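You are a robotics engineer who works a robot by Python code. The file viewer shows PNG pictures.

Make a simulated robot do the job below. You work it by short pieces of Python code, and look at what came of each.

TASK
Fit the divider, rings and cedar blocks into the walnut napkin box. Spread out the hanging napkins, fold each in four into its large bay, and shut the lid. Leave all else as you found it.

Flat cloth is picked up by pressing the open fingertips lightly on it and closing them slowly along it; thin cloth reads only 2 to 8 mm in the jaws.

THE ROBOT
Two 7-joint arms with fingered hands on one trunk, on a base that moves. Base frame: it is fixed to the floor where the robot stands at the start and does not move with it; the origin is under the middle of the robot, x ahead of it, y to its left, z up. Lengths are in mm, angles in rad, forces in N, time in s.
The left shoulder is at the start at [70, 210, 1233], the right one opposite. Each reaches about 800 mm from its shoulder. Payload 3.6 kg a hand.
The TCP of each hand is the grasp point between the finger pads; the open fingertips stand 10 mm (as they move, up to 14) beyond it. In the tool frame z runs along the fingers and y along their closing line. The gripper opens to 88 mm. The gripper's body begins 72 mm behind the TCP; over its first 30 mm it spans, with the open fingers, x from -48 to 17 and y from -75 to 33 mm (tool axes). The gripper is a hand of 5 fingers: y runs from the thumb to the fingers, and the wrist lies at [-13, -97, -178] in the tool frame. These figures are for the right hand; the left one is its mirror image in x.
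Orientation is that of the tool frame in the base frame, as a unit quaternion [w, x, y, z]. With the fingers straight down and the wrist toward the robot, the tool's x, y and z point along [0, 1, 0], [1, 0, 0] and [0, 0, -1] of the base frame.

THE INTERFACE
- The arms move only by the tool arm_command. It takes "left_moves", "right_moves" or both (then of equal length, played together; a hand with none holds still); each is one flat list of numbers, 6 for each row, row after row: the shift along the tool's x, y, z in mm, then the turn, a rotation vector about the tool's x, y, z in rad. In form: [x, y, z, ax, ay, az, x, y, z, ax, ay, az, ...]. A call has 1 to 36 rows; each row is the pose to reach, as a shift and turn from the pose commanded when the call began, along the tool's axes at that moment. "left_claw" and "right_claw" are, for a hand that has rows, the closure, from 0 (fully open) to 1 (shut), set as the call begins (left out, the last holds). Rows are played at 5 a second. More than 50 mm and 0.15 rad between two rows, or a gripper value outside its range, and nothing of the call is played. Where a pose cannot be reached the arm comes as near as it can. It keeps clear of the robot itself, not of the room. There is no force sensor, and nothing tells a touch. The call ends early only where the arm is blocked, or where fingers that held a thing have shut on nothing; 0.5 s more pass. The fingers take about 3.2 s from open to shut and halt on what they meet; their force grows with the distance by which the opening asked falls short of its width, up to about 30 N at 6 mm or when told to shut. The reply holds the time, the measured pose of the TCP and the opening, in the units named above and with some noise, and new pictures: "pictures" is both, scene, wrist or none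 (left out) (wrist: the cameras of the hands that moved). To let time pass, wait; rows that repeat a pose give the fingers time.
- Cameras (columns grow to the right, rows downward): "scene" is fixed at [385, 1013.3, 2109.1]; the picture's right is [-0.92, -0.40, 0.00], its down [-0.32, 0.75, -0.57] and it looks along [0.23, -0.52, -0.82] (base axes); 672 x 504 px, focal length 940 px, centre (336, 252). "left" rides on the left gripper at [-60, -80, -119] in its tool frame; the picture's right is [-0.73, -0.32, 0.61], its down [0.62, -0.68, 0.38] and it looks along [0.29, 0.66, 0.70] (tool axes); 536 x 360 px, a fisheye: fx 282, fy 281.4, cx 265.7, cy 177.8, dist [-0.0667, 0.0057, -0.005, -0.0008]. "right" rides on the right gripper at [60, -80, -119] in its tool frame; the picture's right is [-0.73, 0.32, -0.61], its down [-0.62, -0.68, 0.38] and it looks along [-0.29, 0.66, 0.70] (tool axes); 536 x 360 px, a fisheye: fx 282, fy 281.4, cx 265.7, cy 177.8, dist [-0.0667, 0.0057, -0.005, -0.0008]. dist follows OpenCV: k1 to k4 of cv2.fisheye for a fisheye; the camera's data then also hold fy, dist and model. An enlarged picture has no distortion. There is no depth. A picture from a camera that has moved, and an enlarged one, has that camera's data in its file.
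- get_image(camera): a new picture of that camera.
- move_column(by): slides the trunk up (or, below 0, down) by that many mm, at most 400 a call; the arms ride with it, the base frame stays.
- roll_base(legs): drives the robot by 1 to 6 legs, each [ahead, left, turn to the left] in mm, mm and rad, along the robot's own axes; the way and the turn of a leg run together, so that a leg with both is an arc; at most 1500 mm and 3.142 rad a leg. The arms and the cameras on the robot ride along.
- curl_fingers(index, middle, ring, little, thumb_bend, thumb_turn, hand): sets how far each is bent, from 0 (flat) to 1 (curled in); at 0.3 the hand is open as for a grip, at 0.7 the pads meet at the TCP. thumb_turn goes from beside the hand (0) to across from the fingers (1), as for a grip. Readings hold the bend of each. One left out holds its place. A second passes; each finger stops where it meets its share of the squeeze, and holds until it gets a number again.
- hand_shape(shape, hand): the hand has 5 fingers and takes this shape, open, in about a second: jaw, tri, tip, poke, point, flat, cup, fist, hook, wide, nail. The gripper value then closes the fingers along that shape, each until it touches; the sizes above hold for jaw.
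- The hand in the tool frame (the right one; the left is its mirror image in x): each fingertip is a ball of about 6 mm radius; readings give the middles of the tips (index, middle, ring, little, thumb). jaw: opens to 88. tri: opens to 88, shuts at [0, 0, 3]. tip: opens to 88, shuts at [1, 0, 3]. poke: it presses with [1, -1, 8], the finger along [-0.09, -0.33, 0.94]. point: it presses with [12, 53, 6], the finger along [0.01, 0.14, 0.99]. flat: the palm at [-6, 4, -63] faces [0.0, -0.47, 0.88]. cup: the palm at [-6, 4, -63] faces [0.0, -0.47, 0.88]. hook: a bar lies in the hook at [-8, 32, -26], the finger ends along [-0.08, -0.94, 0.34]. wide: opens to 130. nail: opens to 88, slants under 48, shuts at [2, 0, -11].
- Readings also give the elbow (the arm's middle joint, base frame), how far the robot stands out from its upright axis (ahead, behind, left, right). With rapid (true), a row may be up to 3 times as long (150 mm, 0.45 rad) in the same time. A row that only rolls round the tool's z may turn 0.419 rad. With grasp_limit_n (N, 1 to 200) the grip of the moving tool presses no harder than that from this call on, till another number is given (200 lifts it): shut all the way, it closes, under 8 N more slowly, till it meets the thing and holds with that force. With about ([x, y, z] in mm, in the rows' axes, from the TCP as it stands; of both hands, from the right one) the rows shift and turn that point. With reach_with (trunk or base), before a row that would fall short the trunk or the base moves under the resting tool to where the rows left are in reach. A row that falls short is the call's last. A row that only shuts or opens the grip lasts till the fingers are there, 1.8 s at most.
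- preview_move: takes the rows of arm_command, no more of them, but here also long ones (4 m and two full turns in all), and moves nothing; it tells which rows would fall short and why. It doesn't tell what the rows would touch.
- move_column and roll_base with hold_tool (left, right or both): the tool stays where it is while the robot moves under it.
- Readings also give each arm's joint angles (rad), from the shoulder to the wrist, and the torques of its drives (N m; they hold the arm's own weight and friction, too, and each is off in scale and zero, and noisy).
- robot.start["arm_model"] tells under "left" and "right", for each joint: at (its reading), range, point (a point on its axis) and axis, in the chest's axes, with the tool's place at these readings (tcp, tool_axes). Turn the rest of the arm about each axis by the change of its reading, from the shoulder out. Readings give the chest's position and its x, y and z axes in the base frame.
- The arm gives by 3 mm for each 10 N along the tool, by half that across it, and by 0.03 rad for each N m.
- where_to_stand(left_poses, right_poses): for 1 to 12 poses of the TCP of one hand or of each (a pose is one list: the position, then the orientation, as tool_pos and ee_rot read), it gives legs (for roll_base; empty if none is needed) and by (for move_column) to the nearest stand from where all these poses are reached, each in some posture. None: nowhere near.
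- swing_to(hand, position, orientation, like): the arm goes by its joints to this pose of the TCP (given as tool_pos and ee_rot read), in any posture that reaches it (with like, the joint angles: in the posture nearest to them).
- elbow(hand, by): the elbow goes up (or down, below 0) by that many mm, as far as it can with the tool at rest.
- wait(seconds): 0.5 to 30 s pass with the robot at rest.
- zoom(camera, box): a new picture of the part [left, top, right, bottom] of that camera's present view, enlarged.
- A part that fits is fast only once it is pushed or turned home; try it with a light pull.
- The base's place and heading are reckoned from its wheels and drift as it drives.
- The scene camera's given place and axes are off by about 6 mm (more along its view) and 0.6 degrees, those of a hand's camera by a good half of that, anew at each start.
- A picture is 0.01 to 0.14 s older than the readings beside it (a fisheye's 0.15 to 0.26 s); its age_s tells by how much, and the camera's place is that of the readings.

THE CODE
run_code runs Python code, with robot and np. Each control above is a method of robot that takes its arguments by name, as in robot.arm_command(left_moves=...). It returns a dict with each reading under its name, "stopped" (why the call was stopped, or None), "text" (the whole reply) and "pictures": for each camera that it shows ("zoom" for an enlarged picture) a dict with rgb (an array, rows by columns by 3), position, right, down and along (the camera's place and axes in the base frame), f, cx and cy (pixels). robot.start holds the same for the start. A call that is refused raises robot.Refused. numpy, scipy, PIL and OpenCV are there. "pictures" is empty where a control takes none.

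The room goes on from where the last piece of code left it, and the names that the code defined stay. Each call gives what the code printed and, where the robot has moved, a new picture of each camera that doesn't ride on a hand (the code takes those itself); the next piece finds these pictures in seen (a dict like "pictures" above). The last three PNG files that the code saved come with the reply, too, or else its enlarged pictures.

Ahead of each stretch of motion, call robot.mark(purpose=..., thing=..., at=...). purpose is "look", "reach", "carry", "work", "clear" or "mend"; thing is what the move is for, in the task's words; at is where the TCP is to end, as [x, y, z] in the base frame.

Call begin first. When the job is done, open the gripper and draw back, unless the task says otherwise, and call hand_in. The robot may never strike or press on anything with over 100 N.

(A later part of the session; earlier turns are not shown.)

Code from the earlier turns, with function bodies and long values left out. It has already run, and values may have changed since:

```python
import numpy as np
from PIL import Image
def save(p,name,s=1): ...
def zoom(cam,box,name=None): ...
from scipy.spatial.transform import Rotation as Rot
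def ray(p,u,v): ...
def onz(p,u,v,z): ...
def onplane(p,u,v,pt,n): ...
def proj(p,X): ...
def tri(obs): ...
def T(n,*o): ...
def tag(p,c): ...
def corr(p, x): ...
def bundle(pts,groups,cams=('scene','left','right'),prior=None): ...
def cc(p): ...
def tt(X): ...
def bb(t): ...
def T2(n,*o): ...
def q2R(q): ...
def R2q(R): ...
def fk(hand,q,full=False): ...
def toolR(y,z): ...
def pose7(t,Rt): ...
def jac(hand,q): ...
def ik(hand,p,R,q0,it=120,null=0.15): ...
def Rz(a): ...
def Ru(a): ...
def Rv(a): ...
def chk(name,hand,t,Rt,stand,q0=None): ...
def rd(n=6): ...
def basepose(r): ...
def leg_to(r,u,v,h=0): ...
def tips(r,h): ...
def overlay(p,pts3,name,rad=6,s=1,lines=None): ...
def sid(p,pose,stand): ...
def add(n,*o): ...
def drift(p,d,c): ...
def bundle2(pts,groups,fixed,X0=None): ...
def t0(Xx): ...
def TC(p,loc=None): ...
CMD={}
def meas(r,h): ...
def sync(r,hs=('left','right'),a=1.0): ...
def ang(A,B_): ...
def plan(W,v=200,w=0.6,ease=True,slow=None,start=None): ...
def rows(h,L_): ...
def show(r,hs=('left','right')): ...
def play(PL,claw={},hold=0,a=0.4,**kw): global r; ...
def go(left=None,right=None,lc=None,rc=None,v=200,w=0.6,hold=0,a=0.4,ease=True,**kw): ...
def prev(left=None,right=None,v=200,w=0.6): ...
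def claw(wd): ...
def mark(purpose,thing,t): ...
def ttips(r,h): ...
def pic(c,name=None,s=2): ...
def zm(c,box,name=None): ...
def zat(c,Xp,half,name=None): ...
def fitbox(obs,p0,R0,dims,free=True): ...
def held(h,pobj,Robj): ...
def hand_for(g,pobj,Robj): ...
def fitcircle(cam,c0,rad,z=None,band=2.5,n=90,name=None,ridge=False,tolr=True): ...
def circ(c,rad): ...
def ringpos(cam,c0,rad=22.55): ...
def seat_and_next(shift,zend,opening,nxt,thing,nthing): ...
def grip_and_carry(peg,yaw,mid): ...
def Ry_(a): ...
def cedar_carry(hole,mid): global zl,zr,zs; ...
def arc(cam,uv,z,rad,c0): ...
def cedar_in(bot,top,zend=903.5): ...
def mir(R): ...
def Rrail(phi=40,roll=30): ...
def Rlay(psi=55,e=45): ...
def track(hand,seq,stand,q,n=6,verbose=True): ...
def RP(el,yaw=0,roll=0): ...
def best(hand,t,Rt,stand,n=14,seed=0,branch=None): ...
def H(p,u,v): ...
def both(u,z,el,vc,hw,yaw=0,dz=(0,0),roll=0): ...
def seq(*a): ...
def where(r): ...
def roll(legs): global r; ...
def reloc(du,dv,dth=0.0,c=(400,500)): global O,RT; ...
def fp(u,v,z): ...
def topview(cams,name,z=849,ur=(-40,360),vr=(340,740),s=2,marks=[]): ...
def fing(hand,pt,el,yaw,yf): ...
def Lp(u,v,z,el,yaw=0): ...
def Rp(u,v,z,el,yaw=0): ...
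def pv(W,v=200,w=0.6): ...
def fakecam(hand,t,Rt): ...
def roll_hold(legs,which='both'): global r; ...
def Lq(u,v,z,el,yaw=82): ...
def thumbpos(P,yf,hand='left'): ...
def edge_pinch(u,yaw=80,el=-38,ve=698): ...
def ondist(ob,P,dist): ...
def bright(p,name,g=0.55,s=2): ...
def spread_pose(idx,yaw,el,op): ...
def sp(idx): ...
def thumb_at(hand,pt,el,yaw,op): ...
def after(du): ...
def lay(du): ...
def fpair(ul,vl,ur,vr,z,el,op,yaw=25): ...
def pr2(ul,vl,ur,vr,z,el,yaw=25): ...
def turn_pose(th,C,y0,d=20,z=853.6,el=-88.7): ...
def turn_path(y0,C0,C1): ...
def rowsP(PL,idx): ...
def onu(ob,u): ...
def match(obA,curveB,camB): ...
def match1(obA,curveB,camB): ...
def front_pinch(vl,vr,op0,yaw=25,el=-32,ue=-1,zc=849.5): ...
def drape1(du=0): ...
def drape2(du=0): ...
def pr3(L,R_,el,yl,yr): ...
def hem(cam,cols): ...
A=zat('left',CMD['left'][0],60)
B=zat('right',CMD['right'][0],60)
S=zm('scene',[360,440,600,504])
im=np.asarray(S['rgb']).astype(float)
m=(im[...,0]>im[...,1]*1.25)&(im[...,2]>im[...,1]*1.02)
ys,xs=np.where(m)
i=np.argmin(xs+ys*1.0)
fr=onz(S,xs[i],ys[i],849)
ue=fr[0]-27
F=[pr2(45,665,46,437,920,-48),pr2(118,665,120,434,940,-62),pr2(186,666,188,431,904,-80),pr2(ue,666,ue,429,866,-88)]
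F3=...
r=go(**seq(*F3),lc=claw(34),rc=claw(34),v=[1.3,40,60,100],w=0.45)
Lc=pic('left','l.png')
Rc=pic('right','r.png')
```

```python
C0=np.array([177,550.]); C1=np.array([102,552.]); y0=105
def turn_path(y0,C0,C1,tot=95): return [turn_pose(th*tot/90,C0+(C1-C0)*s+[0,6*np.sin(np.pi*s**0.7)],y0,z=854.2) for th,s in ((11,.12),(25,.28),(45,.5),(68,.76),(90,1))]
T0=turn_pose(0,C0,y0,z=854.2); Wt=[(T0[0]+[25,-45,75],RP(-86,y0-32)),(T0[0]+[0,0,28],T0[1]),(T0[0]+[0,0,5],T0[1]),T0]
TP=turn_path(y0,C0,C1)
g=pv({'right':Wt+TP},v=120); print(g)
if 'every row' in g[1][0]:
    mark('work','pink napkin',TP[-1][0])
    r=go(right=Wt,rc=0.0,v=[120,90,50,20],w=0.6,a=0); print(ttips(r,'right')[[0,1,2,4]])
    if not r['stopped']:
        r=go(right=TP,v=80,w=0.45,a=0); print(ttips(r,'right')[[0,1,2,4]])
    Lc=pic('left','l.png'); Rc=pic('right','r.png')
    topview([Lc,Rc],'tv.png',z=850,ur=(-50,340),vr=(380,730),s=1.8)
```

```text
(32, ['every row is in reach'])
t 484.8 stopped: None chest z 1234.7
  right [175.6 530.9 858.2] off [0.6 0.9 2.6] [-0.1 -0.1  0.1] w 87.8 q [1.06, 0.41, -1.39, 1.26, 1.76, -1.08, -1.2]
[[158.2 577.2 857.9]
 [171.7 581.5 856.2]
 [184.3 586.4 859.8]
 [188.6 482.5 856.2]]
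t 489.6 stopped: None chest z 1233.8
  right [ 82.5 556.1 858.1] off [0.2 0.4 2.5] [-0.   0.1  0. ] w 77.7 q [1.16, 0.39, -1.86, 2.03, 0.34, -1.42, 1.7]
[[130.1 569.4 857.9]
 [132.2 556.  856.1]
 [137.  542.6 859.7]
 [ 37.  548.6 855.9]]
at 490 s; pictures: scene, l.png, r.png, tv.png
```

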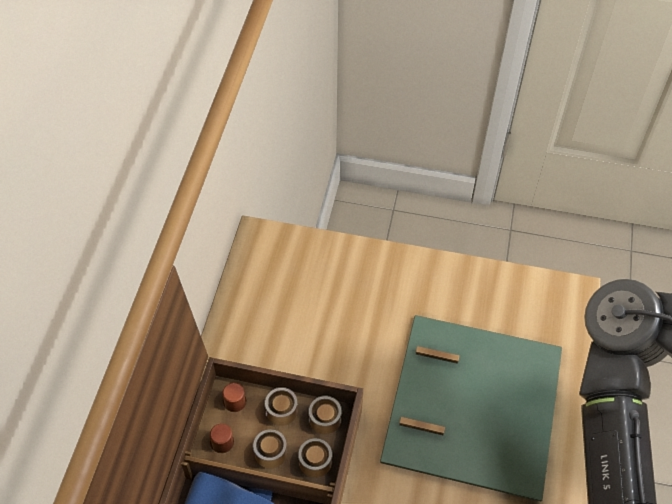

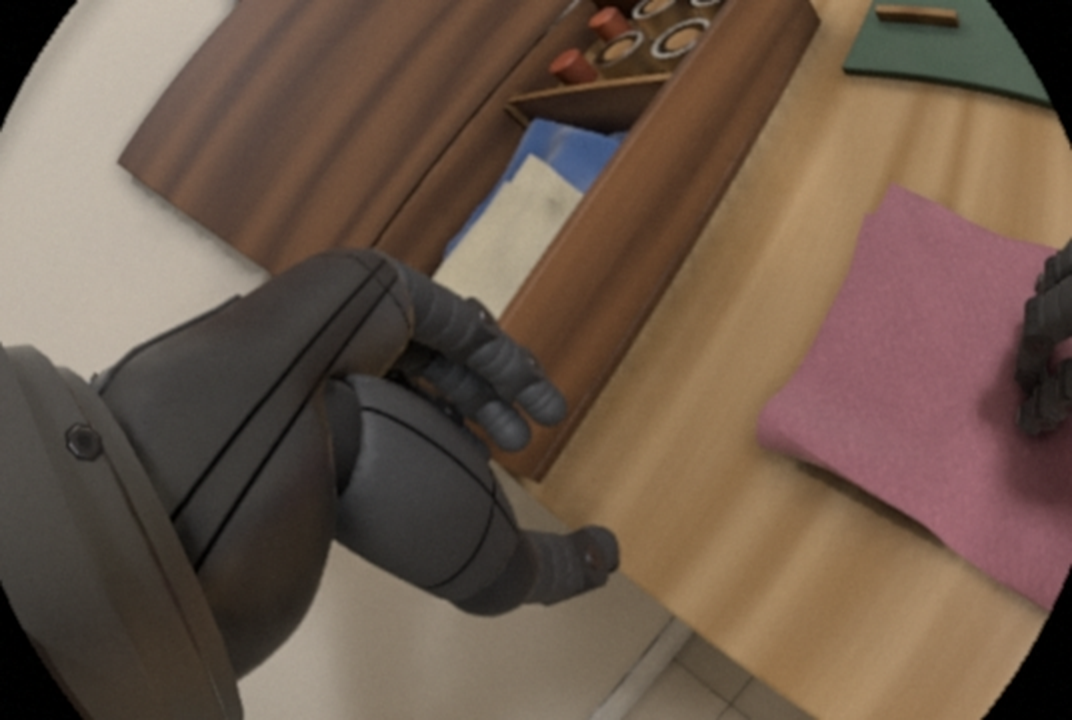

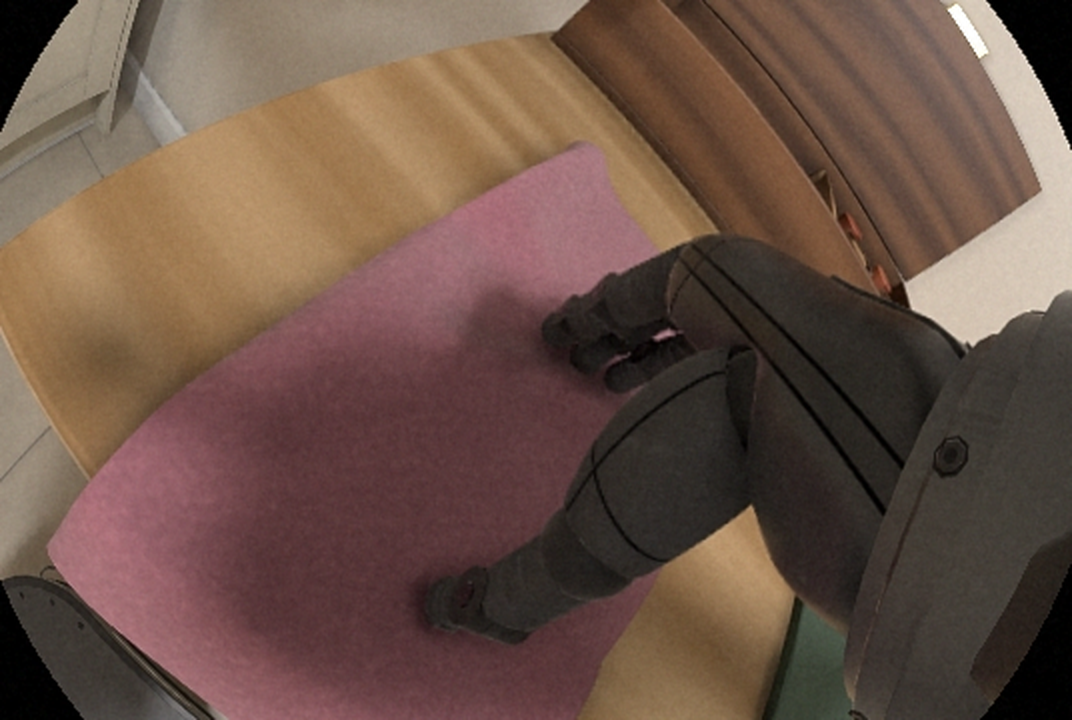

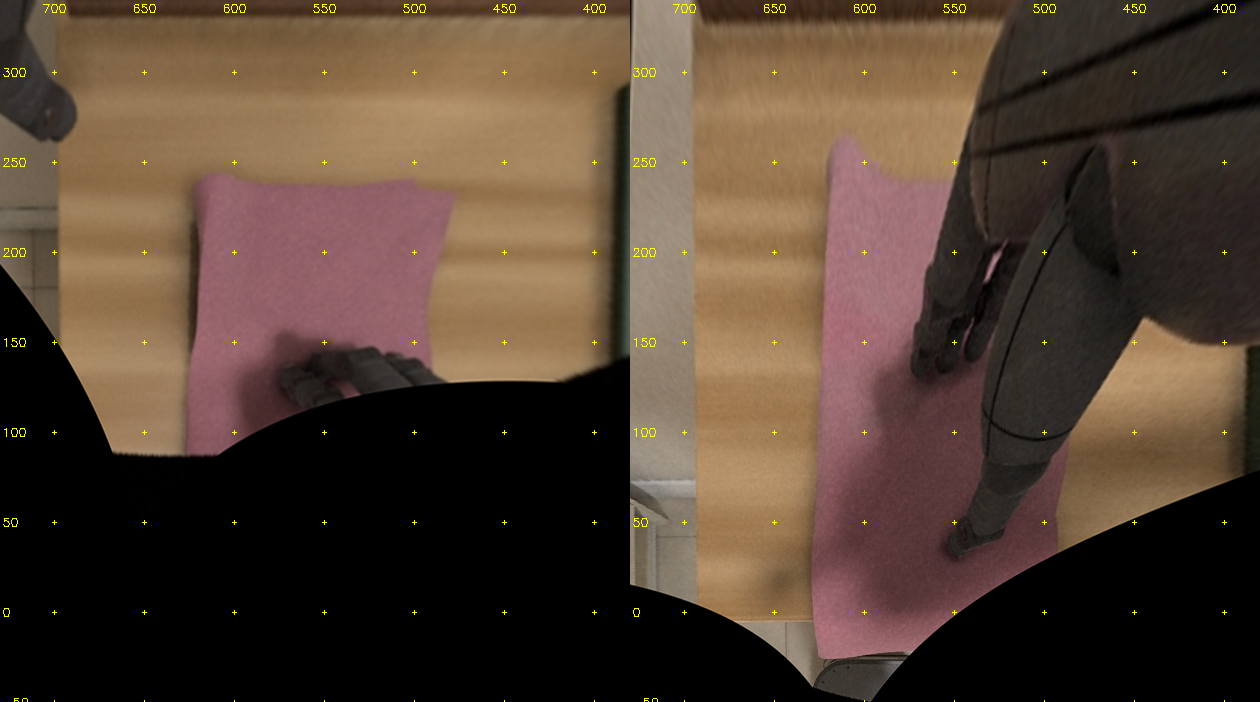

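```python
yaw=28; CMDr=CMD['right']
mark('reach','pink napkin',[-8,557,857])
r=go(left=[Lq(222,668,945,-81,25)],right=[(CMDr[0]+[0,0,18],CMDr[1])],v=60,a=0)
WL=[Lq(110,650,938,-64,yaw),Lq(0,622,905,-52,yaw),Lq(-48,614,880,-48,yaw)]
WR=[Rp(50,530,905,-72,yaw-8),Rp(-12,508,900,-55,yaw),Rp(-48,502,880,-48,yaw)]
r=go(left=WL,right=WR,lc=claw(58),rc=claw(58),v=[150,140,90],w=0.55)
A=zm('left',[270,130,450,310]); B=zm('right',[100,130,290,320])
bright(A,'a.png',g=0.8); bright(B,'b.png',g=0.8)
```

```text
t 491.8 stopped: None chest z 1235.3
  left [222.3 669.  944.4] off [ 0.3  1.  -0.6] [-0.1  0.1 -0. ] w 33.7 q [0.82, 0.79, -1.05, 1.92, 0.64, -1.0, 0.64]
  right [ 81.9 556.3 873.4] off [-0.4  0.5 -0.2] [-0.  -0.1 -0.1] w 88.0 q [1.25, 0.37, -1.92, 2.07, 0.39, -1.42, 1.78]
t 493.6 stopped: None chest z 1235.1
  left [ 88.2 645.  934.3] off [136.2  31.   54.3] [ 6.3 11.8 -0.1] w 57.2 q [0.24, 0.97, -0.95, 2.39, -0.18, -0.81, 1.04]
  right [ 55.1 531.7 904.7] off [103.1  29.7  24.7] [-10.2  23.5  -8.1] w 58.1 q [1.77, 0.06, -2.56, 2.33, 0.15, -1.41, 2.5]
at 494 s; pictures: scene, a.png, b.png
```

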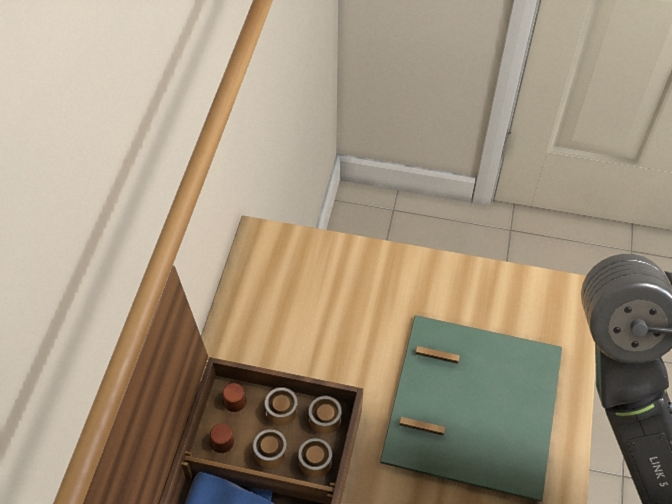

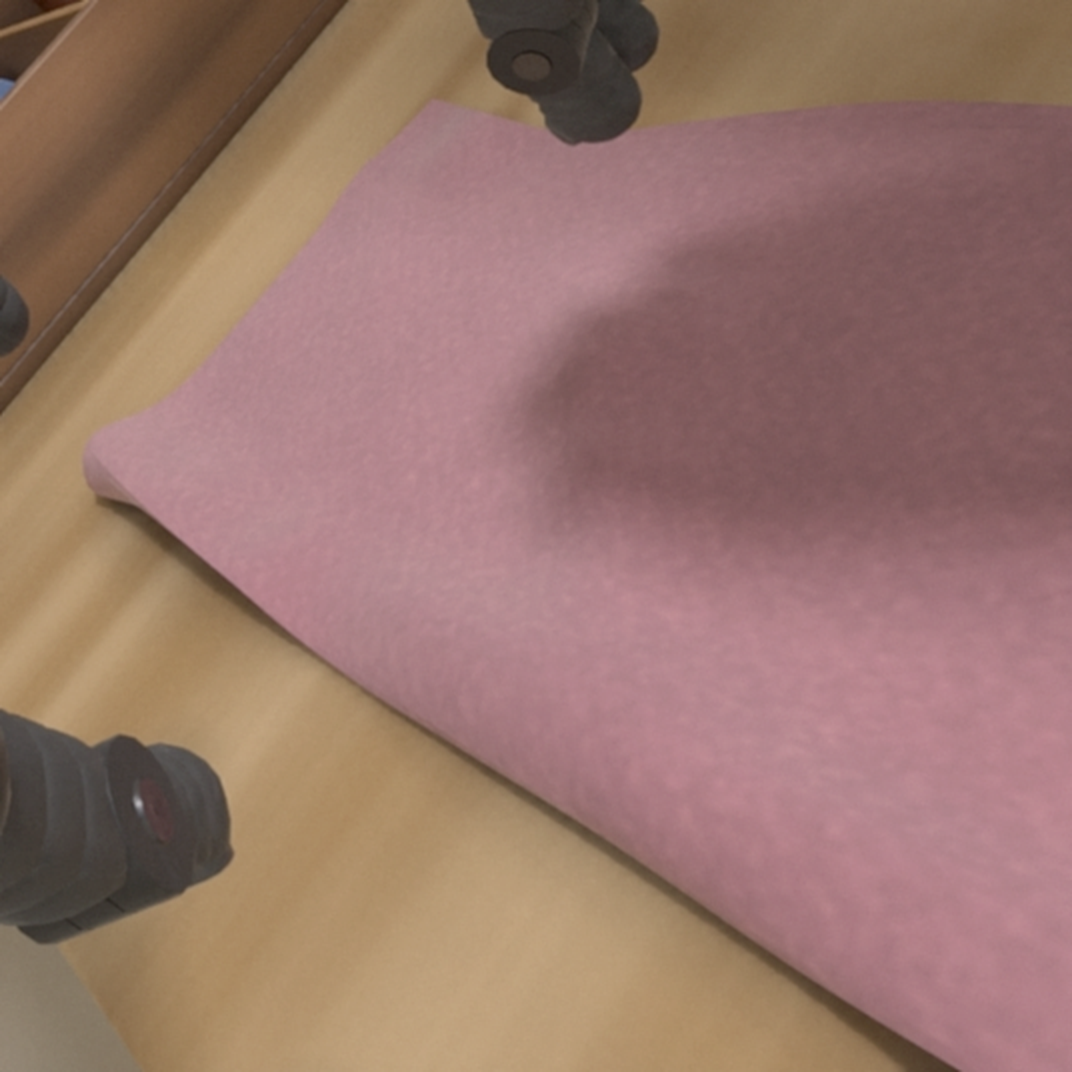

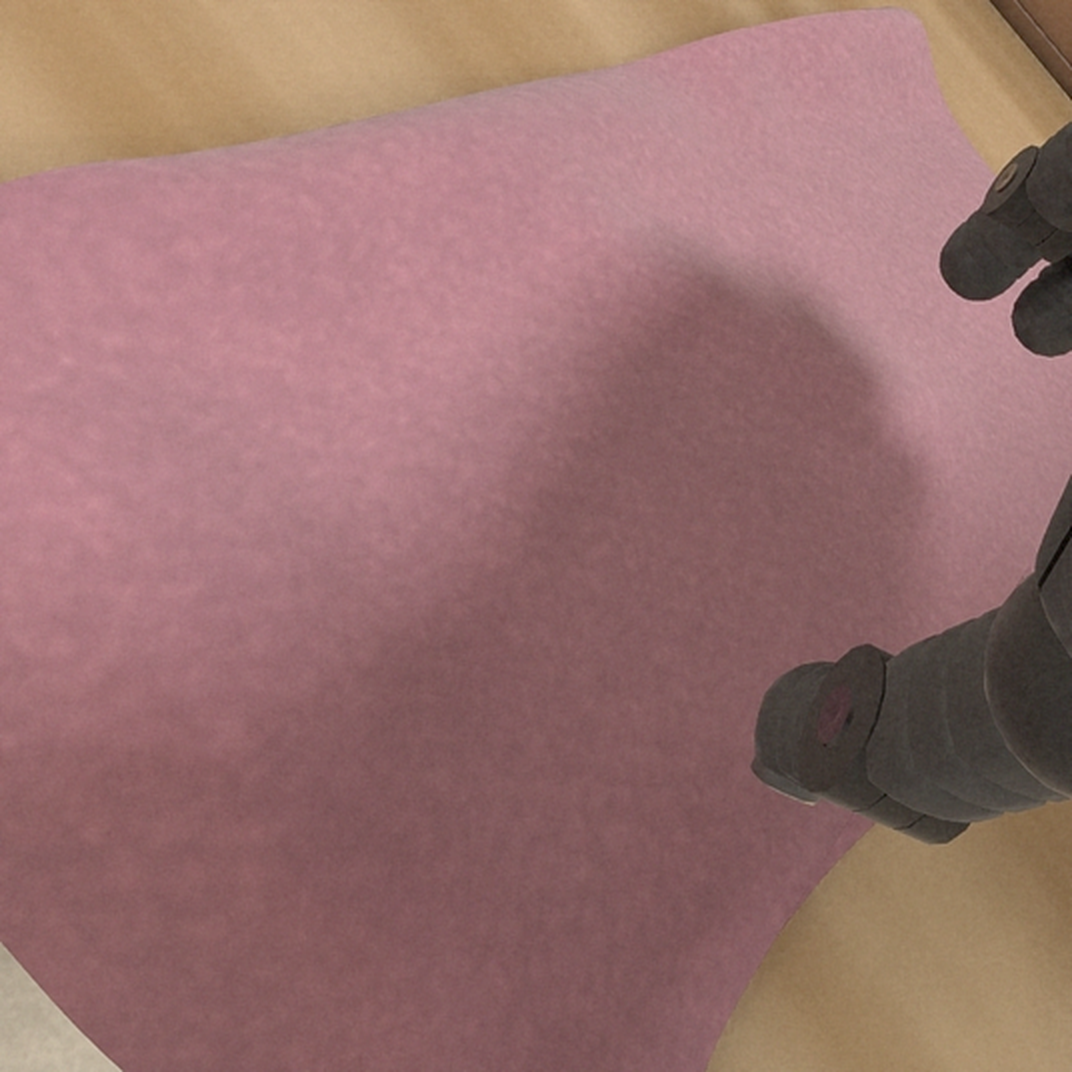

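```python
import inspect
print(r['text'])
sync(r)
for h in CMD: print(h,CMD[h][0],np.round(CMD[h][1],2).tolist())
s=pic('scene','s.png'); l=pic('left','l.png'); rr=pic('right','r.png')
print(where(r))
```

```text
time_s: 493.6
left_tool_pos: [274.8, 727.3, 934.3]
left_ee_rot: [0.197, 0.774, 0.583, 0.149]
left_gripper_width: 57.2
left_shape: jaw
left_bend: [0.44, 0.44, 0.44, 0.44, 0.45, 0.99]
left_fingertips: [[-5.0, 33.9, 4.0], [8.9, 34.6, 2.9], [23.7, 35.4, 0.5], [36.7, 35.7, -9.5], [0.4, -34.8, 1.7]]
left_joint angles: [0.244, 0.974, -0.953, 2.389, -0.183, -0.808, 1.04]
left_joint torques: [8.26, 3.61, 5.19, 4.06, -0.21, 0.32, 0.0]
left_elbow: [-72.0, 1012.0, 1053.0]
right_tool_pos: [266.2, 609.6, 904.7]
right_ee_rot: [0.068, 0.482, 0.865, 0.125]
right_gripper_width: 58.1
right_shape: jaw
right_bend: [0.44, 0.43, 0.44, 0.44, 0.44, 0.99]
right_fingertips: [[5.6, 34.9, 4.0], [-8.7, 35.5, 3.2], [-23.1, 35.3, 0.2], [-35.8, 36.4, -10.7], [0.8, -35.1, 2.2]]
right_joint angles: [1.772, 0.058, -2.559, 2.325, 0.148, -1.412, 2.501]
right_joint torques: [11.01, 0.19, 3.97, 1.09, -0.28, -0.61, 0.05]
right_elbow: [303.1, 414.0, 1273.0]
right hand out of reach, approached as far as the arm can: row 6 (row 6: joint 3, 6 at its end (1 is at the shoulder); short by 16.0 mm and 0.087 rad)
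left joints allow a turn about the tool's z of: [1.047, -1.222]
right joints allow a turn about the tool's z of: [0.0, -4.363]
trunk travel left (down, up): [-770.0, 170.0]
robot x, y, heading: [-110.7, 544.1, 0.207]
stands out: [460.0, 270.0, 520.0, 280.0]
chest position: [-106.0, 544.7, 1235.1]
chest axes: [[0.9782, 0.2078, -0.0022], [-0.2078, 0.9782, -0.0005], [0.0021, 0.0009, 1.0]]
left [ 88.2 645.  934.3] [[0.47, 0.77, 0.42], [0.88, -0.41, -0.22], [0.0, 0.48, -0.88]]
right [ 55.1 531.7 904.7] [[-0.34, 0.9, 0.26], [0.94, 0.32, 0.1], [0.0, 0.28, -0.96]]
(array([-327.1,  546.5]), np.float64(-0.21631447154953432))
at 494 s; pictures: s.png, l.png, r.png
```

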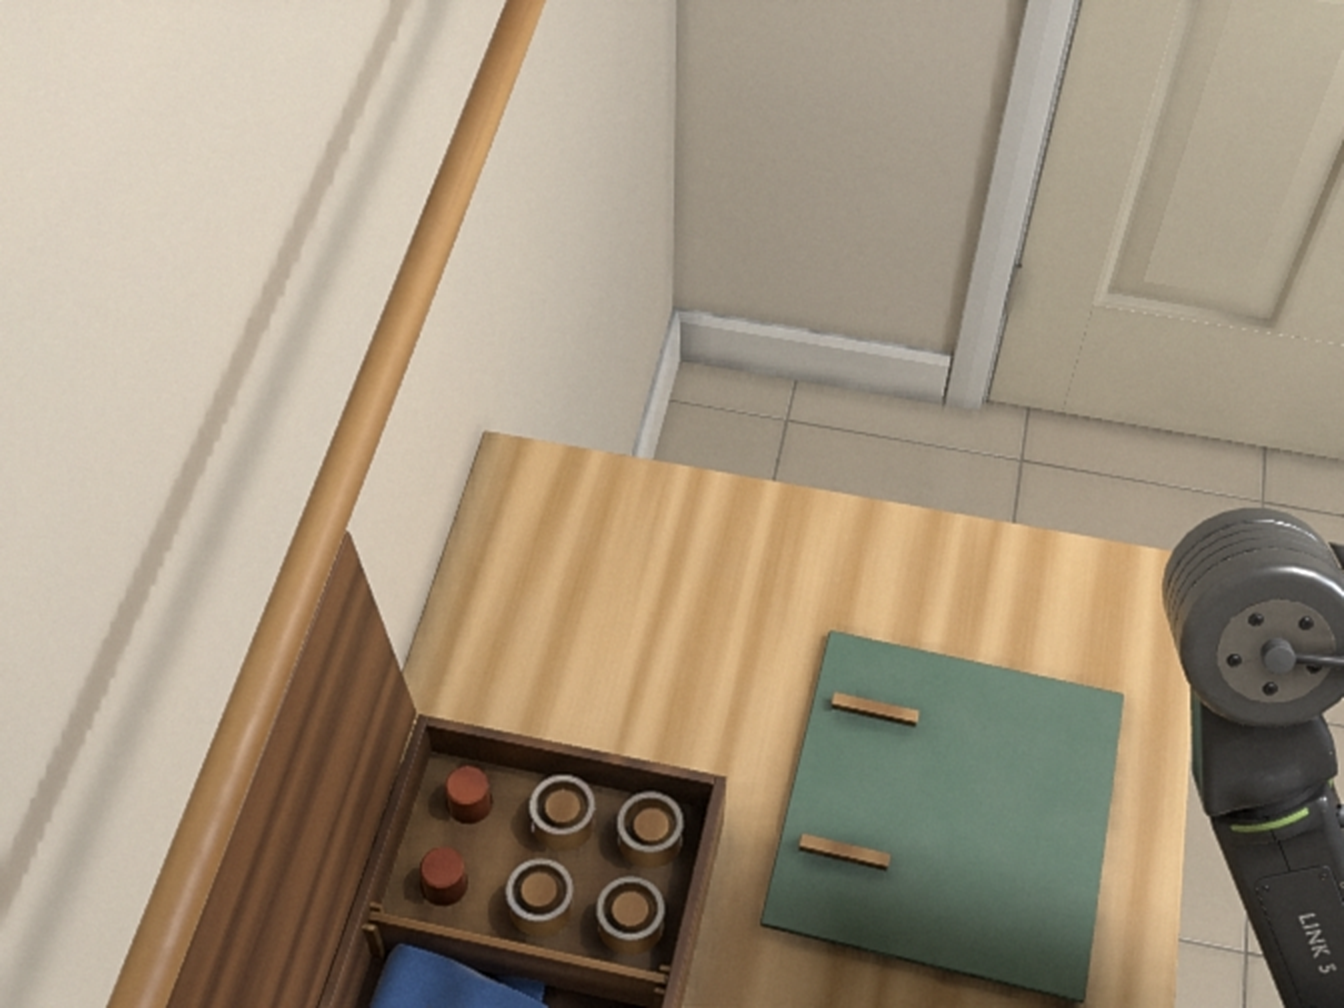

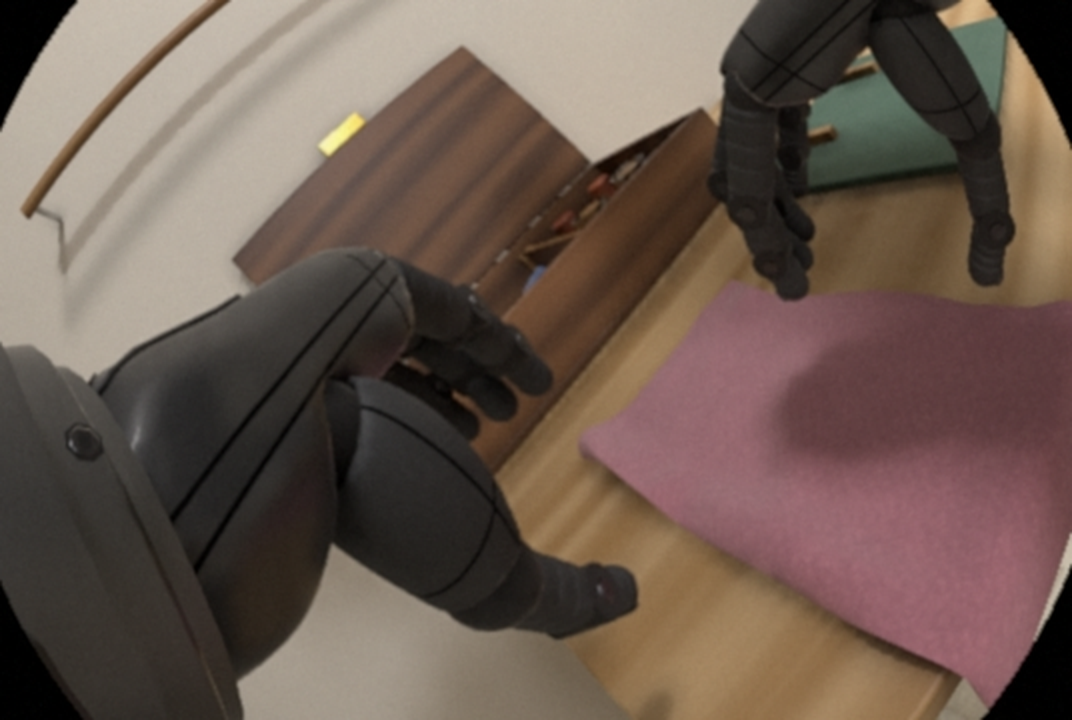

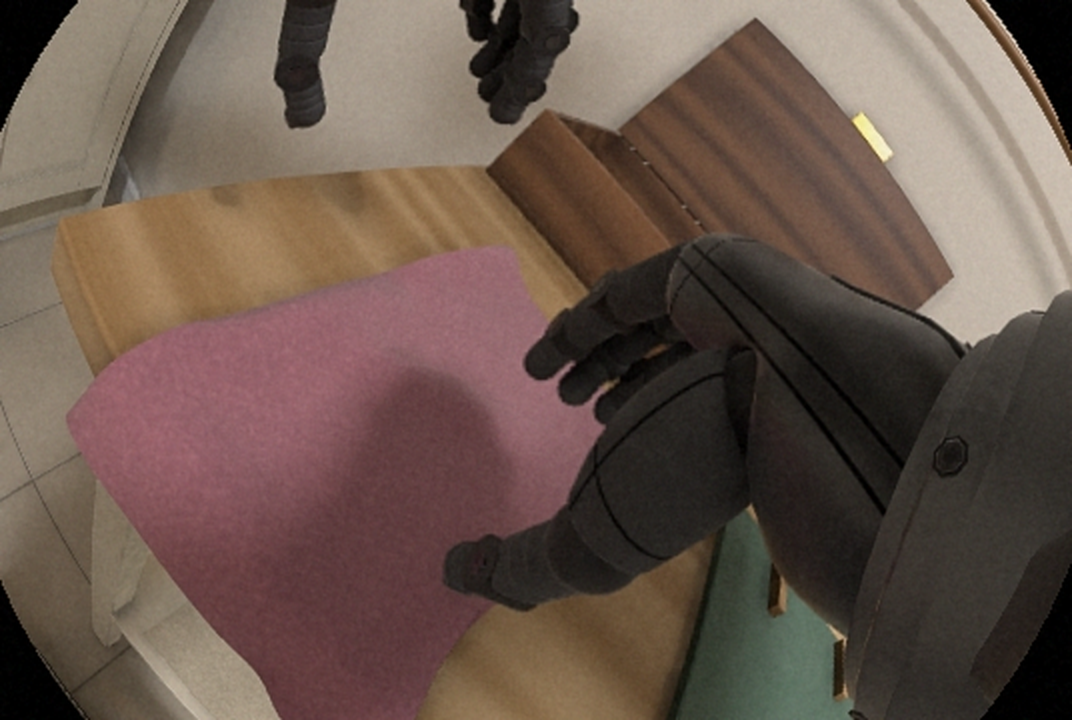

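```python
print(pv(dict(left=[Lq(20,630,925,-55,28),Lq(-48,614,880,-48,28)],right=[Rp(10,515,920,-58,28),Rp(-48,502,880,-48,28)])))
print(pv(dict(right=[Rp(50,520,925,-58,28),Rp(-10,505,915,-50,28),Rp(-48,502,880,-48,28)])))
print(pv(dict(right=[Rp(55,525,920,-60,25)])))
stand=(-327.1,546.5,-0.2,1235.)
q=np.array(r['right_joint angles'])
track('right',[('now',*CMD['right']),('a',*Rp(50,520,925,-58,28)),('b',*Rp(-10,505,915,-50,28)),('c',*Rp(-48,502,880,-48,28))],stand,q)
am=robot.start['arm_model']['right']
print([j.get('range') for j in am['joints']] if 'joints' in am else am)
```

```text
(8, ['right hand would fall short: row 2, 3, 4, 5, 6, 7, 8 (row 2: joint 3, 6 at its end (1 is at the shoulder); short by 11.0 mm and 0.07 rad; another posture of the arm reach'])
(8, ['right hand would fall short: row 2, 3, 4, 5, 6, 7, 8 (row 2: joint 3, 6 at its end (1 is at the shoulder); short by 8.0 mm and 0.087 rad; another posture of the arm reach'])
(5, ['right hand would fall short: row 2, 3, 4, 5 (row 2: joint 3, 6 at its end (1 is at the shoulder); short by 4.0 mm and 0.07 rad; another posture of the arm reaches the las'])
  right now       err   9.4 margin 0.00/0.00 [1.46, 0.4, -2.25, 2.3, 0.04, -1.41, 2.01] [355.0, -312.0, 1184.0]
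  right a         err   0.0 margin 0.01/0.15 [0.14, 0.69, -1.04, 2.37, -0.43, -0.93, 0.95] [118.0, -388.0, 986.0]
  right b         err   0.0 margin 0.11/0.11 [-0.31, 0.7, -0.86, 2.4, -0.89, -0.64, 1.1] [9.0, -393.0, 992.0]
  right c         err   0.0 margin 0.13/0.22 [-0.37, 0.76, -0.98, 2.29, -1.33, -0.65, 1.48] [-2.0, -406.0, 1005.0]
{'at': [2.47924, 0.05445, -1.96681, 1.65702, 1.82125, -1.17845, 1.5057], 'range': [[-1.15192, 2.96706], [-0.40143, 2.56563], [-2.56563, 2.56563], [0.03491, 2.51327], [-2.86234, 2.86234], [-1.41372, 1.41372], [-3.00197, 3.00197]], 'point': [[68.0, -144.7, 0.0], [68.0, -212.6, -0.1], [124.4, -217.8, 72.4], [265.8, -203.0, 236.0], [310.6, -116.3, 233.9], [366.4, 66.5, 181.9], [399.4, 66.7, 138.0]], 'axis': [[0.0, -1.0, -0.0019], [0.7895, 0.0012, -0.6138], [0.6129, -0.056, 0.7882], [-0.7155, 0.3841, 0.5836], [0.2814, 0.923, -0.2624], [0.7969, -0.0724, 0.5998], [0.6016, 0.0037, -0.7988]], 'slides': [False, False, False, False, False, False, False], 'tcp': [463.2, 80.1, 4.2], 'tool_axes': [[0.0037, 1.0, 0.0074], [1.0, -0.0037, -0.0003], [-0.0003, 0.0074, -1.0]]}
at 494 s; pictures: scene
```

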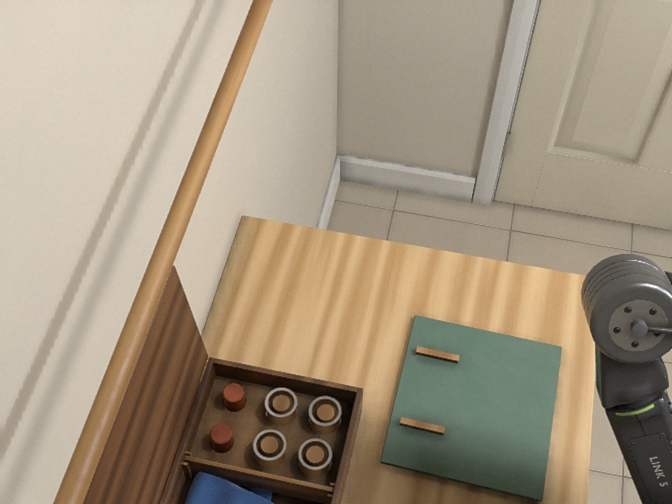

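```python
q0=np.array(r['right_joint angles']); u0,v0,h0,zc0=stand; Rb=Rz(h0)
def toT(p): return Rb@p+[u0,v0,zc0]
print('fk now',toT(fk('right',q0)[0]))
def ikT(hand,P,qs,null=0.15,it=120):
    return ik(hand,Rb.T@(np.array(P[0],float)-[u0,v0,zc0]),Rb.T@P[1],qs,it=it,null=null)
for P in [Rp(-48,502,900,-48,28),Rp(-30,502,920,-50,28),Rp(-20,502,930,-52,28)]:
  for qs,null in (([0.46,0.89,-1.86,2.31,-1.21,-1.19,1.72],0.0),([0.46,0.89,-1.86,2.31,-1.21,-1.19,1.72],0.15)):
    q1,err,m,el=ikT('right',P,qs,null)
    print(P[0],np.round(q1,2),round(err,1),round(m,2),toT(el))
    for s in np.linspace(0,1,7):
        p,R,ps=fk('right',q0+s*(q1-q0),True); Rt=Rb@R
        tipsT=[toT(p+R@np.array(t)) for t in r['right_fingertips']]
        print('   ',np.round(toT(p)),'min tip z',round(min(t[2] for t in tipsT)),'max v',round(max(t[1] for t in tipsT)),'el',round(np.degrees(np.arcsin(Rt[2,2]))),'cam',np.round(toT(p+R@np.array([60,-80,-119.]))))
```

```text
fk now [ 49.2 530.1 906.1]
[-48, 502, 900] [ 0.5  0.9 -1.9  2.4 -1.2 -1.2  1.6] 0.0 0.15 [-172.1  118.5 1032.5]
    [ 49. 530. 906.] min tip z 894 max v 547 el -73 cam [-75. 549. 998.]
    [  5. 571. 895.] min tip z 883 max v 591 el -71 cam [-113.  560.  995.]
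    [-22. 595. 898.] min tip z 884 max v 615 el -64 cam [-140.  562.  994.]
    [-33. 597. 904.] min tip z 888 max v 617 el -57 cam [-157.  556.  989.]
    [-36. 580. 907.] min tip z 887 max v 597 el -53 cam [-169.  542.  977.]
    [-39. 546. 904.] min tip z 881 max v 563 el -50 cam [-182.  520.  958.]
    [-48. 502. 900.] min tip z 875 max v 520 el -48 cam [-199.  490.  935.]
[-48, 502, 900] [-0.2  0.8 -1.2  2.4 -1.2 -0.8  1.5] 0.0 0.15 [-290.6  123.2 1011.9]
    [ 49. 530. 906.] min tip z 894 max v 547 el -73 cam [-75. 549. 998.]
    [-34. 615. 900.] min tip z 890 max v 636 el -67 cam [-139.  585. 1011.]
    [-69. 662. 930.] min tip z 918 max v 682 el -53 cam [-168.  599. 1032.]
    [-63. 666. 954.] min tip z 938 max v 682 el -44 cam [-173.  594. 1038.]
    [-43. 631. 952.] min tip z 932 max v 644 el -41 cam [-171.  575. 1019.]
    [-34. 571. 929.] min tip z 905 max v 584 el -45 cam [-177.  540.  981.]
    [-48. 502. 900.] min tip z 875 max v 520 el -48 cam [-199.  490.  935.]
[-30, 502, 920] [ 0.5  0.9 -1.8  2.4 -1.  -1.2  1.6] 0.0 0.07 [-160.5  115.1 1041.6]
    [ 49. 530. 906.] min tip z 894 max v 547 el -73 cam [-75. 549. 998.]
    [  3. 570. 897.] min tip z 886 max v 590 el -72 cam [-114.  560.  998.]
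    [-24. 593. 903.] min tip z 890 max v 614 el -65 cam [-140.  562. 1002.]
    [-33. 596. 914.] min tip z 898 max v 616 el -59 cam [-155.  556. 1002.]
    [-32. 580. 920.] min tip z 901 max v 598 el -55 cam [-163.  542.  995.]
    [-29. 547. 921.] min tip z 899 max v 564 el -52 cam [-171.  520.  980.]
    [-30. 502. 920.] min tip z 896 max v 521 el -50 cam [-180.  490.  960.]
[-30, 502, 920] [-0.1  0.8 -1.1  2.4 -1.  -0.8  1.3] 0.0 0.07 [-277.1  123.3 1010.4]
    [ 49. 530. 906.] min tip z 894 max v 547 el -73 cam [-75. 549. 998.]
    [-36. 611. 901.] min tip z 891 max v 633 el -69 cam [-141.  584. 1012.]
    [-73. 658. 932.] min tip z 920 max v 680 el -55 cam [-170.  597. 1037.]
    [-68. 664. 959.] min tip z 944 max v 682 el -47 cam [-174.  593. 1048.]
    [-44. 632. 962.] min tip z 943 max v 647 el -44 cam [-168.  573. 1035.]
    [-27. 573. 944.] min tip z 922 max v 587 el -47 cam [-167.  539. 1002.]
    [-30. 502. 920.] min tip z 896 max v 521 el -50 cam [-180.  490.  960.]
[-20, 502, 930] [ 0.6  0.9 -1.8  2.5 -0.9 -1.2  1.5] 0.0 0.03 [-152.7  114.3 1046.8]
    [ 49. 530. 906.] min tip z 894 max v 547 el -73 cam [-75. 549. 998.]
    [  2. 569. 898.] min tip z 887 max v 588 el -72 cam [-114.  560. 1000.]
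    [-25. 591. 906.] min tip z 894 max v 612 el -66 cam [-139.  562. 1007.]
    [-33. 595. 918.] min tip z 903 max v 616 el -60 cam [-153.  556. 1009.]
    [-30. 580. 927.] min tip z 908 max v 599 el -57 cam [-159.  542. 1005.]
    [-23. 547. 930.] min tip z 909 max v 565 el -54 cam [-163.  521.  992.]
    [-20. 502. 930.] min tip z 907 max v 521 el -52 cam [-169.  491.  975.]
[-20, 502, 930] [-0.1  0.8 -1.1  2.5 -0.9 -0.9  1.2] 0.0 0.03 [-267.9  125.1 1008.2]
    [ 49. 530. 906.] min tip z 894 max v 547 el -73 cam [-75. 549. 998.]
    [-37. 609. 901.] min tip z 892 max v 630 el -70 cam [-141.  583. 1013.]
    [-75. 655. 932.] min tip z 921 max v 678 el -58 cam [-171.  597. 1040.]
    [-70. 663. 961.] min tip z 947 max v 682 el -49 cam [-174.  593. 1053.]
    [-44. 632. 967.] min tip z 949 max v 649 el -47 cam [-166.  573. 1044.]
    [-23. 574. 952.] min tip z 930 max v 590 el -49 cam [-161.  539. 1014.]
    [-20. 502. 930.] min tip z 907 max v 521 el -52 cam [-169.  491.  975.]
at 494 s; pictures: none, as the robot has not moved
```

```python
def selfmotion(hand,p,R,q,sgn,N=60,step=0.06):
    out=[];prev=None
    for k in range(N):
        pe,Re,J,ps=jac(hand,q)
        n=np.linalg.svd(J)[2][-1]
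        if prev is None:
            dz=jac(hand,q+0.01*n)[3][3][2]-ps[3][2]; n=n*np.sign(dz)*sgn
        elif n@prev<0: n=-n
        prev=n; q=q+step*n
        for it in range(4):
            pe,Re,J,ps=jac(hand,q); e=np.r_[(p-pe)/300,Rot.from_matrix(R@Re.T).as_rotvec()]
            q=q+J.T@np.linalg.solve(J@J.T+1e-6*np.eye(6),e)
        out.append((q.copy(),ps[3]))
    return out
p,R=fk('right',q0)
for q,el in selfmotion('right',p,R,q0.copy(),-1)[::4]: print(np.round(q,2).tolist(),np.round(toT(el)))
```

```text
[1.75, 0.09, -2.54, 2.32, 0.14, -1.42, 2.46] [  46.  321. 1267.]
[1.66, 0.21, -2.45, 2.32, 0.1, -1.44, 2.3] [  45.  287. 1240.]
[1.56, 0.32, -2.35, 2.32, 0.06, -1.45, 2.15] [  37.  256. 1210.]
[1.44, 0.41, -2.24, 2.32, 0.03, -1.46, 2.0] [  25.  230. 1180.]
[1.32, 0.49, -2.12, 2.32, -0.01, -1.46, 1.86] [   9.  210. 1150.]
[1.19, 0.55, -1.99, 2.32, -0.05, -1.45, 1.72] [  -9.  195. 1121.]
[1.05, 0.59, -1.85, 2.32, -0.08, -1.45, 1.59] [ -30.  185. 1093.]
[0.91, 0.62, -1.71, 2.32, -0.11, -1.43, 1.47] [ -53.  179. 1067.]
[0.76, 0.63, -1.57, 2.32, -0.14, -1.42, 1.34] [ -77.  177. 1043.]
[0.62, 0.62, -1.43, 2.32, -0.16, -1.4, 1.22] [-103.  179. 1020.]
[0.47, 0.59, -1.29, 2.32, -0.19, -1.38, 1.09] [-130.  185.  998.]
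[0.33, 0.55, -1.15, 2.32, -0.21, -1.35, 0.97] [-158.  196.  979.]
[0.2, 0.49, -1.02, 2.32, -0.23, -1.32, 0.83] [-188.  211.  961.]
[0.08, 0.41, -0.9, 2.32, -0.25, -1.29, 0.69] [-219.  232.  947.]
[-0.03, 0.32, -0.79, 2.32, -0.26, -1.25, 0.54] [-249.  258.  936.]
at 494 s; pictures: none, as the robot has not moved
```

```python
for P in [Rp(55,505,910,-74,28),Rp(60,500,915,-74,28),Rp(45,500,910,-72,28),Rp(50,502,915,-76,30),Rp(40,502,912,-70,30),Rp(55,490,915,-70,28)]:
    res=pv(dict(right=[P]))
    q1,err,m,el=ikT('right',P,q0,0.0)
    p,R=fk('right',q1); sm=selfmotion('right',p,R,q1.copy(),-1,N=40)
    print(P[0],res,np.round(q1,2),round(err,1),'min q6',round(min(a[0][5] for a in sm),2),'q4',round(max(a[0][3] for a in sm),2))
```

```text
[55, 505, 910] (3, ['every row is in reach']) [ 1.8  0.3 -2.6  2.4 -0.1 -1.2  2.3] 0.0 min q6 -1.24 q4 2.36
[60, 500, 915] (3, ['every row is in reach']) [ 1.8  0.3 -2.6  2.4 -0.1 -1.2  2.2] 0.0 min q6 -1.21 q4 2.36
[45, 500, 910] (3, ['every row is in reach']) [ 1.7  0.4 -2.6  2.4 -0.1 -1.3  2.2] 0.0 min q6 -1.3 q4 2.39
[50, 502, 915] (4, ['every row is in reach']) [ 1.8  0.3 -2.6  2.4 -0.  -1.2  2.2] 0.0 min q6 -1.19 q4 2.38
[40, 502, 912] (4, ['every row is in reach']) [ 1.7  0.4 -2.6  2.4 -0.2 -1.3  2.2] 0.0 min q6 -1.31 q4 2.41
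[55, 490, 915] (3, ['every row is in reach']) [ 1.7  0.4 -2.6  2.4 -0.2 -1.3  2.2] 0.0 min q6 -1.27 q4 2.39
at 494 s; pictures: scene
```

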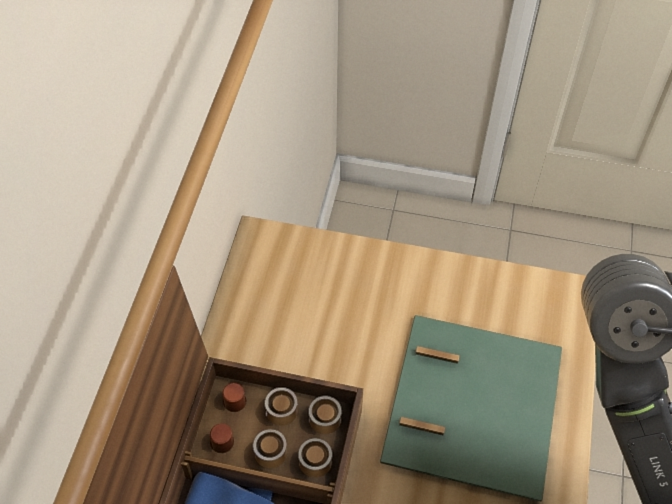

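```python
mark('reach','pink napkin',[-48,502,880])
go(right=[Rp(45,502,910,-72,28)],v=120,a=0.4)
r=robot.elbow(hand='right',by=-190); show(r); print(r['text'][-900:])
sync(r,a=0.6)
print(pv(dict(left=[Lq(10,628,918,-55,28),Lq(-48,614,880,-48,28)],right=[Rp(0,502,905,-58,28),Rp(-48,502,880,-48,28)])))
```

```text
t 494.8 stopped: None chest z 1235.2
  right [ 43.6 503.2 910.1] off [-1.4  1.2  0.1] [ 0.  -0.2  0.2] w 58.1 q [1.69, 0.36, -2.56, 2.41, -0.15, -1.34, 2.23]
t 496.6 stopped: None chest z 1234.0
  left [ 87.6 644.8 934.7] off [-0.6 -0.2  0.4] [0.1 0.  0. ] w 57.2 q [0.25, 0.98, -0.95, 2.39, -0.18, -0.81, 1.04]
  right [ 44.3 501.8 910.1] off [-0.1 -0.7  0.1] [-0.   0.   0.1] w 58.1 q [0.68, 0.82, -1.5, 2.41, -0.14, -1.18, 1.22]
, 1.7]]
left_joint angles: [0.25, 0.976, -0.953, 2.393, -0.175, -0.812, 1.038]
left_joint torques: [8.7, 2.87, 5.43, 3.55, -0.31, 0.41, 0.05]
left_elbow: [-72.0, 1012.0, 1053.0]
right_tool_pos: [261.9, 578.1, 910.1]
right_ee_rot: [0.066, 0.415, 0.896, 0.142]
right_gripper_width: 58.1
right_shape: jaw
right_bend: [0.44, 0.43, 0.44, 0.44, 0.44, 0.99]
right_fingertips: [[5.2, 33.6, 4.3], [-8.7, 35.5, 3.2], [-23.1, 35.3, 0.2], [-35.8, 36.4, -10.7], [0.8, -35.1, 2.2]]
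right_joint angles: [0.684, 0.824, -1.496, 2.412, -0.14, -1.18, 1.215]
right_joint torques: [7.11, 2.89, 4.67, 3.99, -0.54, 0.2, 0.08]
right_elbow: [190.0, 182.0, 1057.0]
trunk travel left (down, up): [-770.0, 170.0]
robot x, y, heading: [-110.7, 544.1, 0.207]
stands out: [460.0, 270.0, 520.0, 480.0]
chest position: [-106.7, 544.2, 1234.0]
chest axes: [[0.9781, 0.2079, -0.0016], [-0.2079, 0.9781, -0.0002], [0.0015, 0.0005, 1.0]]
(7, ['every row is in reach'])
at 497 s; pictures: scene
```

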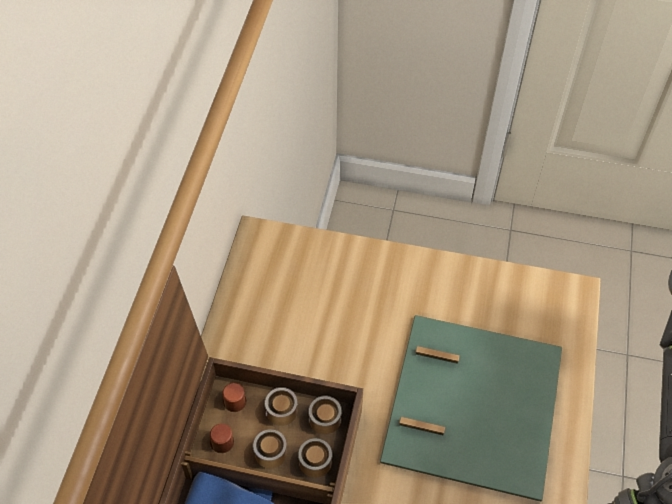

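```python
mark('reach','pink napkin',[-48,558,880])
go(left=[Lq(10,628,918,-55,28),Lq(-48,614,880,-48,28)],right=[Rp(0,502,905,-58,28),Rp(-48,502,880,-48,28)],v=160)
l=pic('left'); rr=pic('right'); bright(l,'l.png',0.7); bright(rr,'r.png',0.7)
topview([l,rr],'t.png',z=849,ur=(-80,280),vr=(440,700))
print(ttips(r,'left').round(),ttips(r,'right').round())
```

```text
t 498.8 stopped: None chest z 1235.1
  left [-48.5 613.6 879.8] off [-0.5 -0.4 -0.2] [-0.1  0.1 -0.3] w 57.2 q [-0.37, 0.88, -0.99, 2.32, -1.39, -0.69, 1.63]
  right [-48.3 502.1 879.9] off [-0.3  0.1 -0.1] [ 0.1  0.1 -0.4] w 58.1 q [0.23, 0.87, -1.66, 2.3, -1.27, -1.1, 1.65]
[[-26. 596. 899.]
 [-20. 608. 901.]
 [-14. 622. 903.]
 [-13. 636. 911.]
 [-70. 626. 855.]] [[-26. 520. 899.]
 [-19. 508. 901.]
 [-14. 494. 903.]
 [-14. 480. 912.]
 [-71. 491. 855.]]
at 499 s; pictures: scene, l.png, r.png, t.png
```

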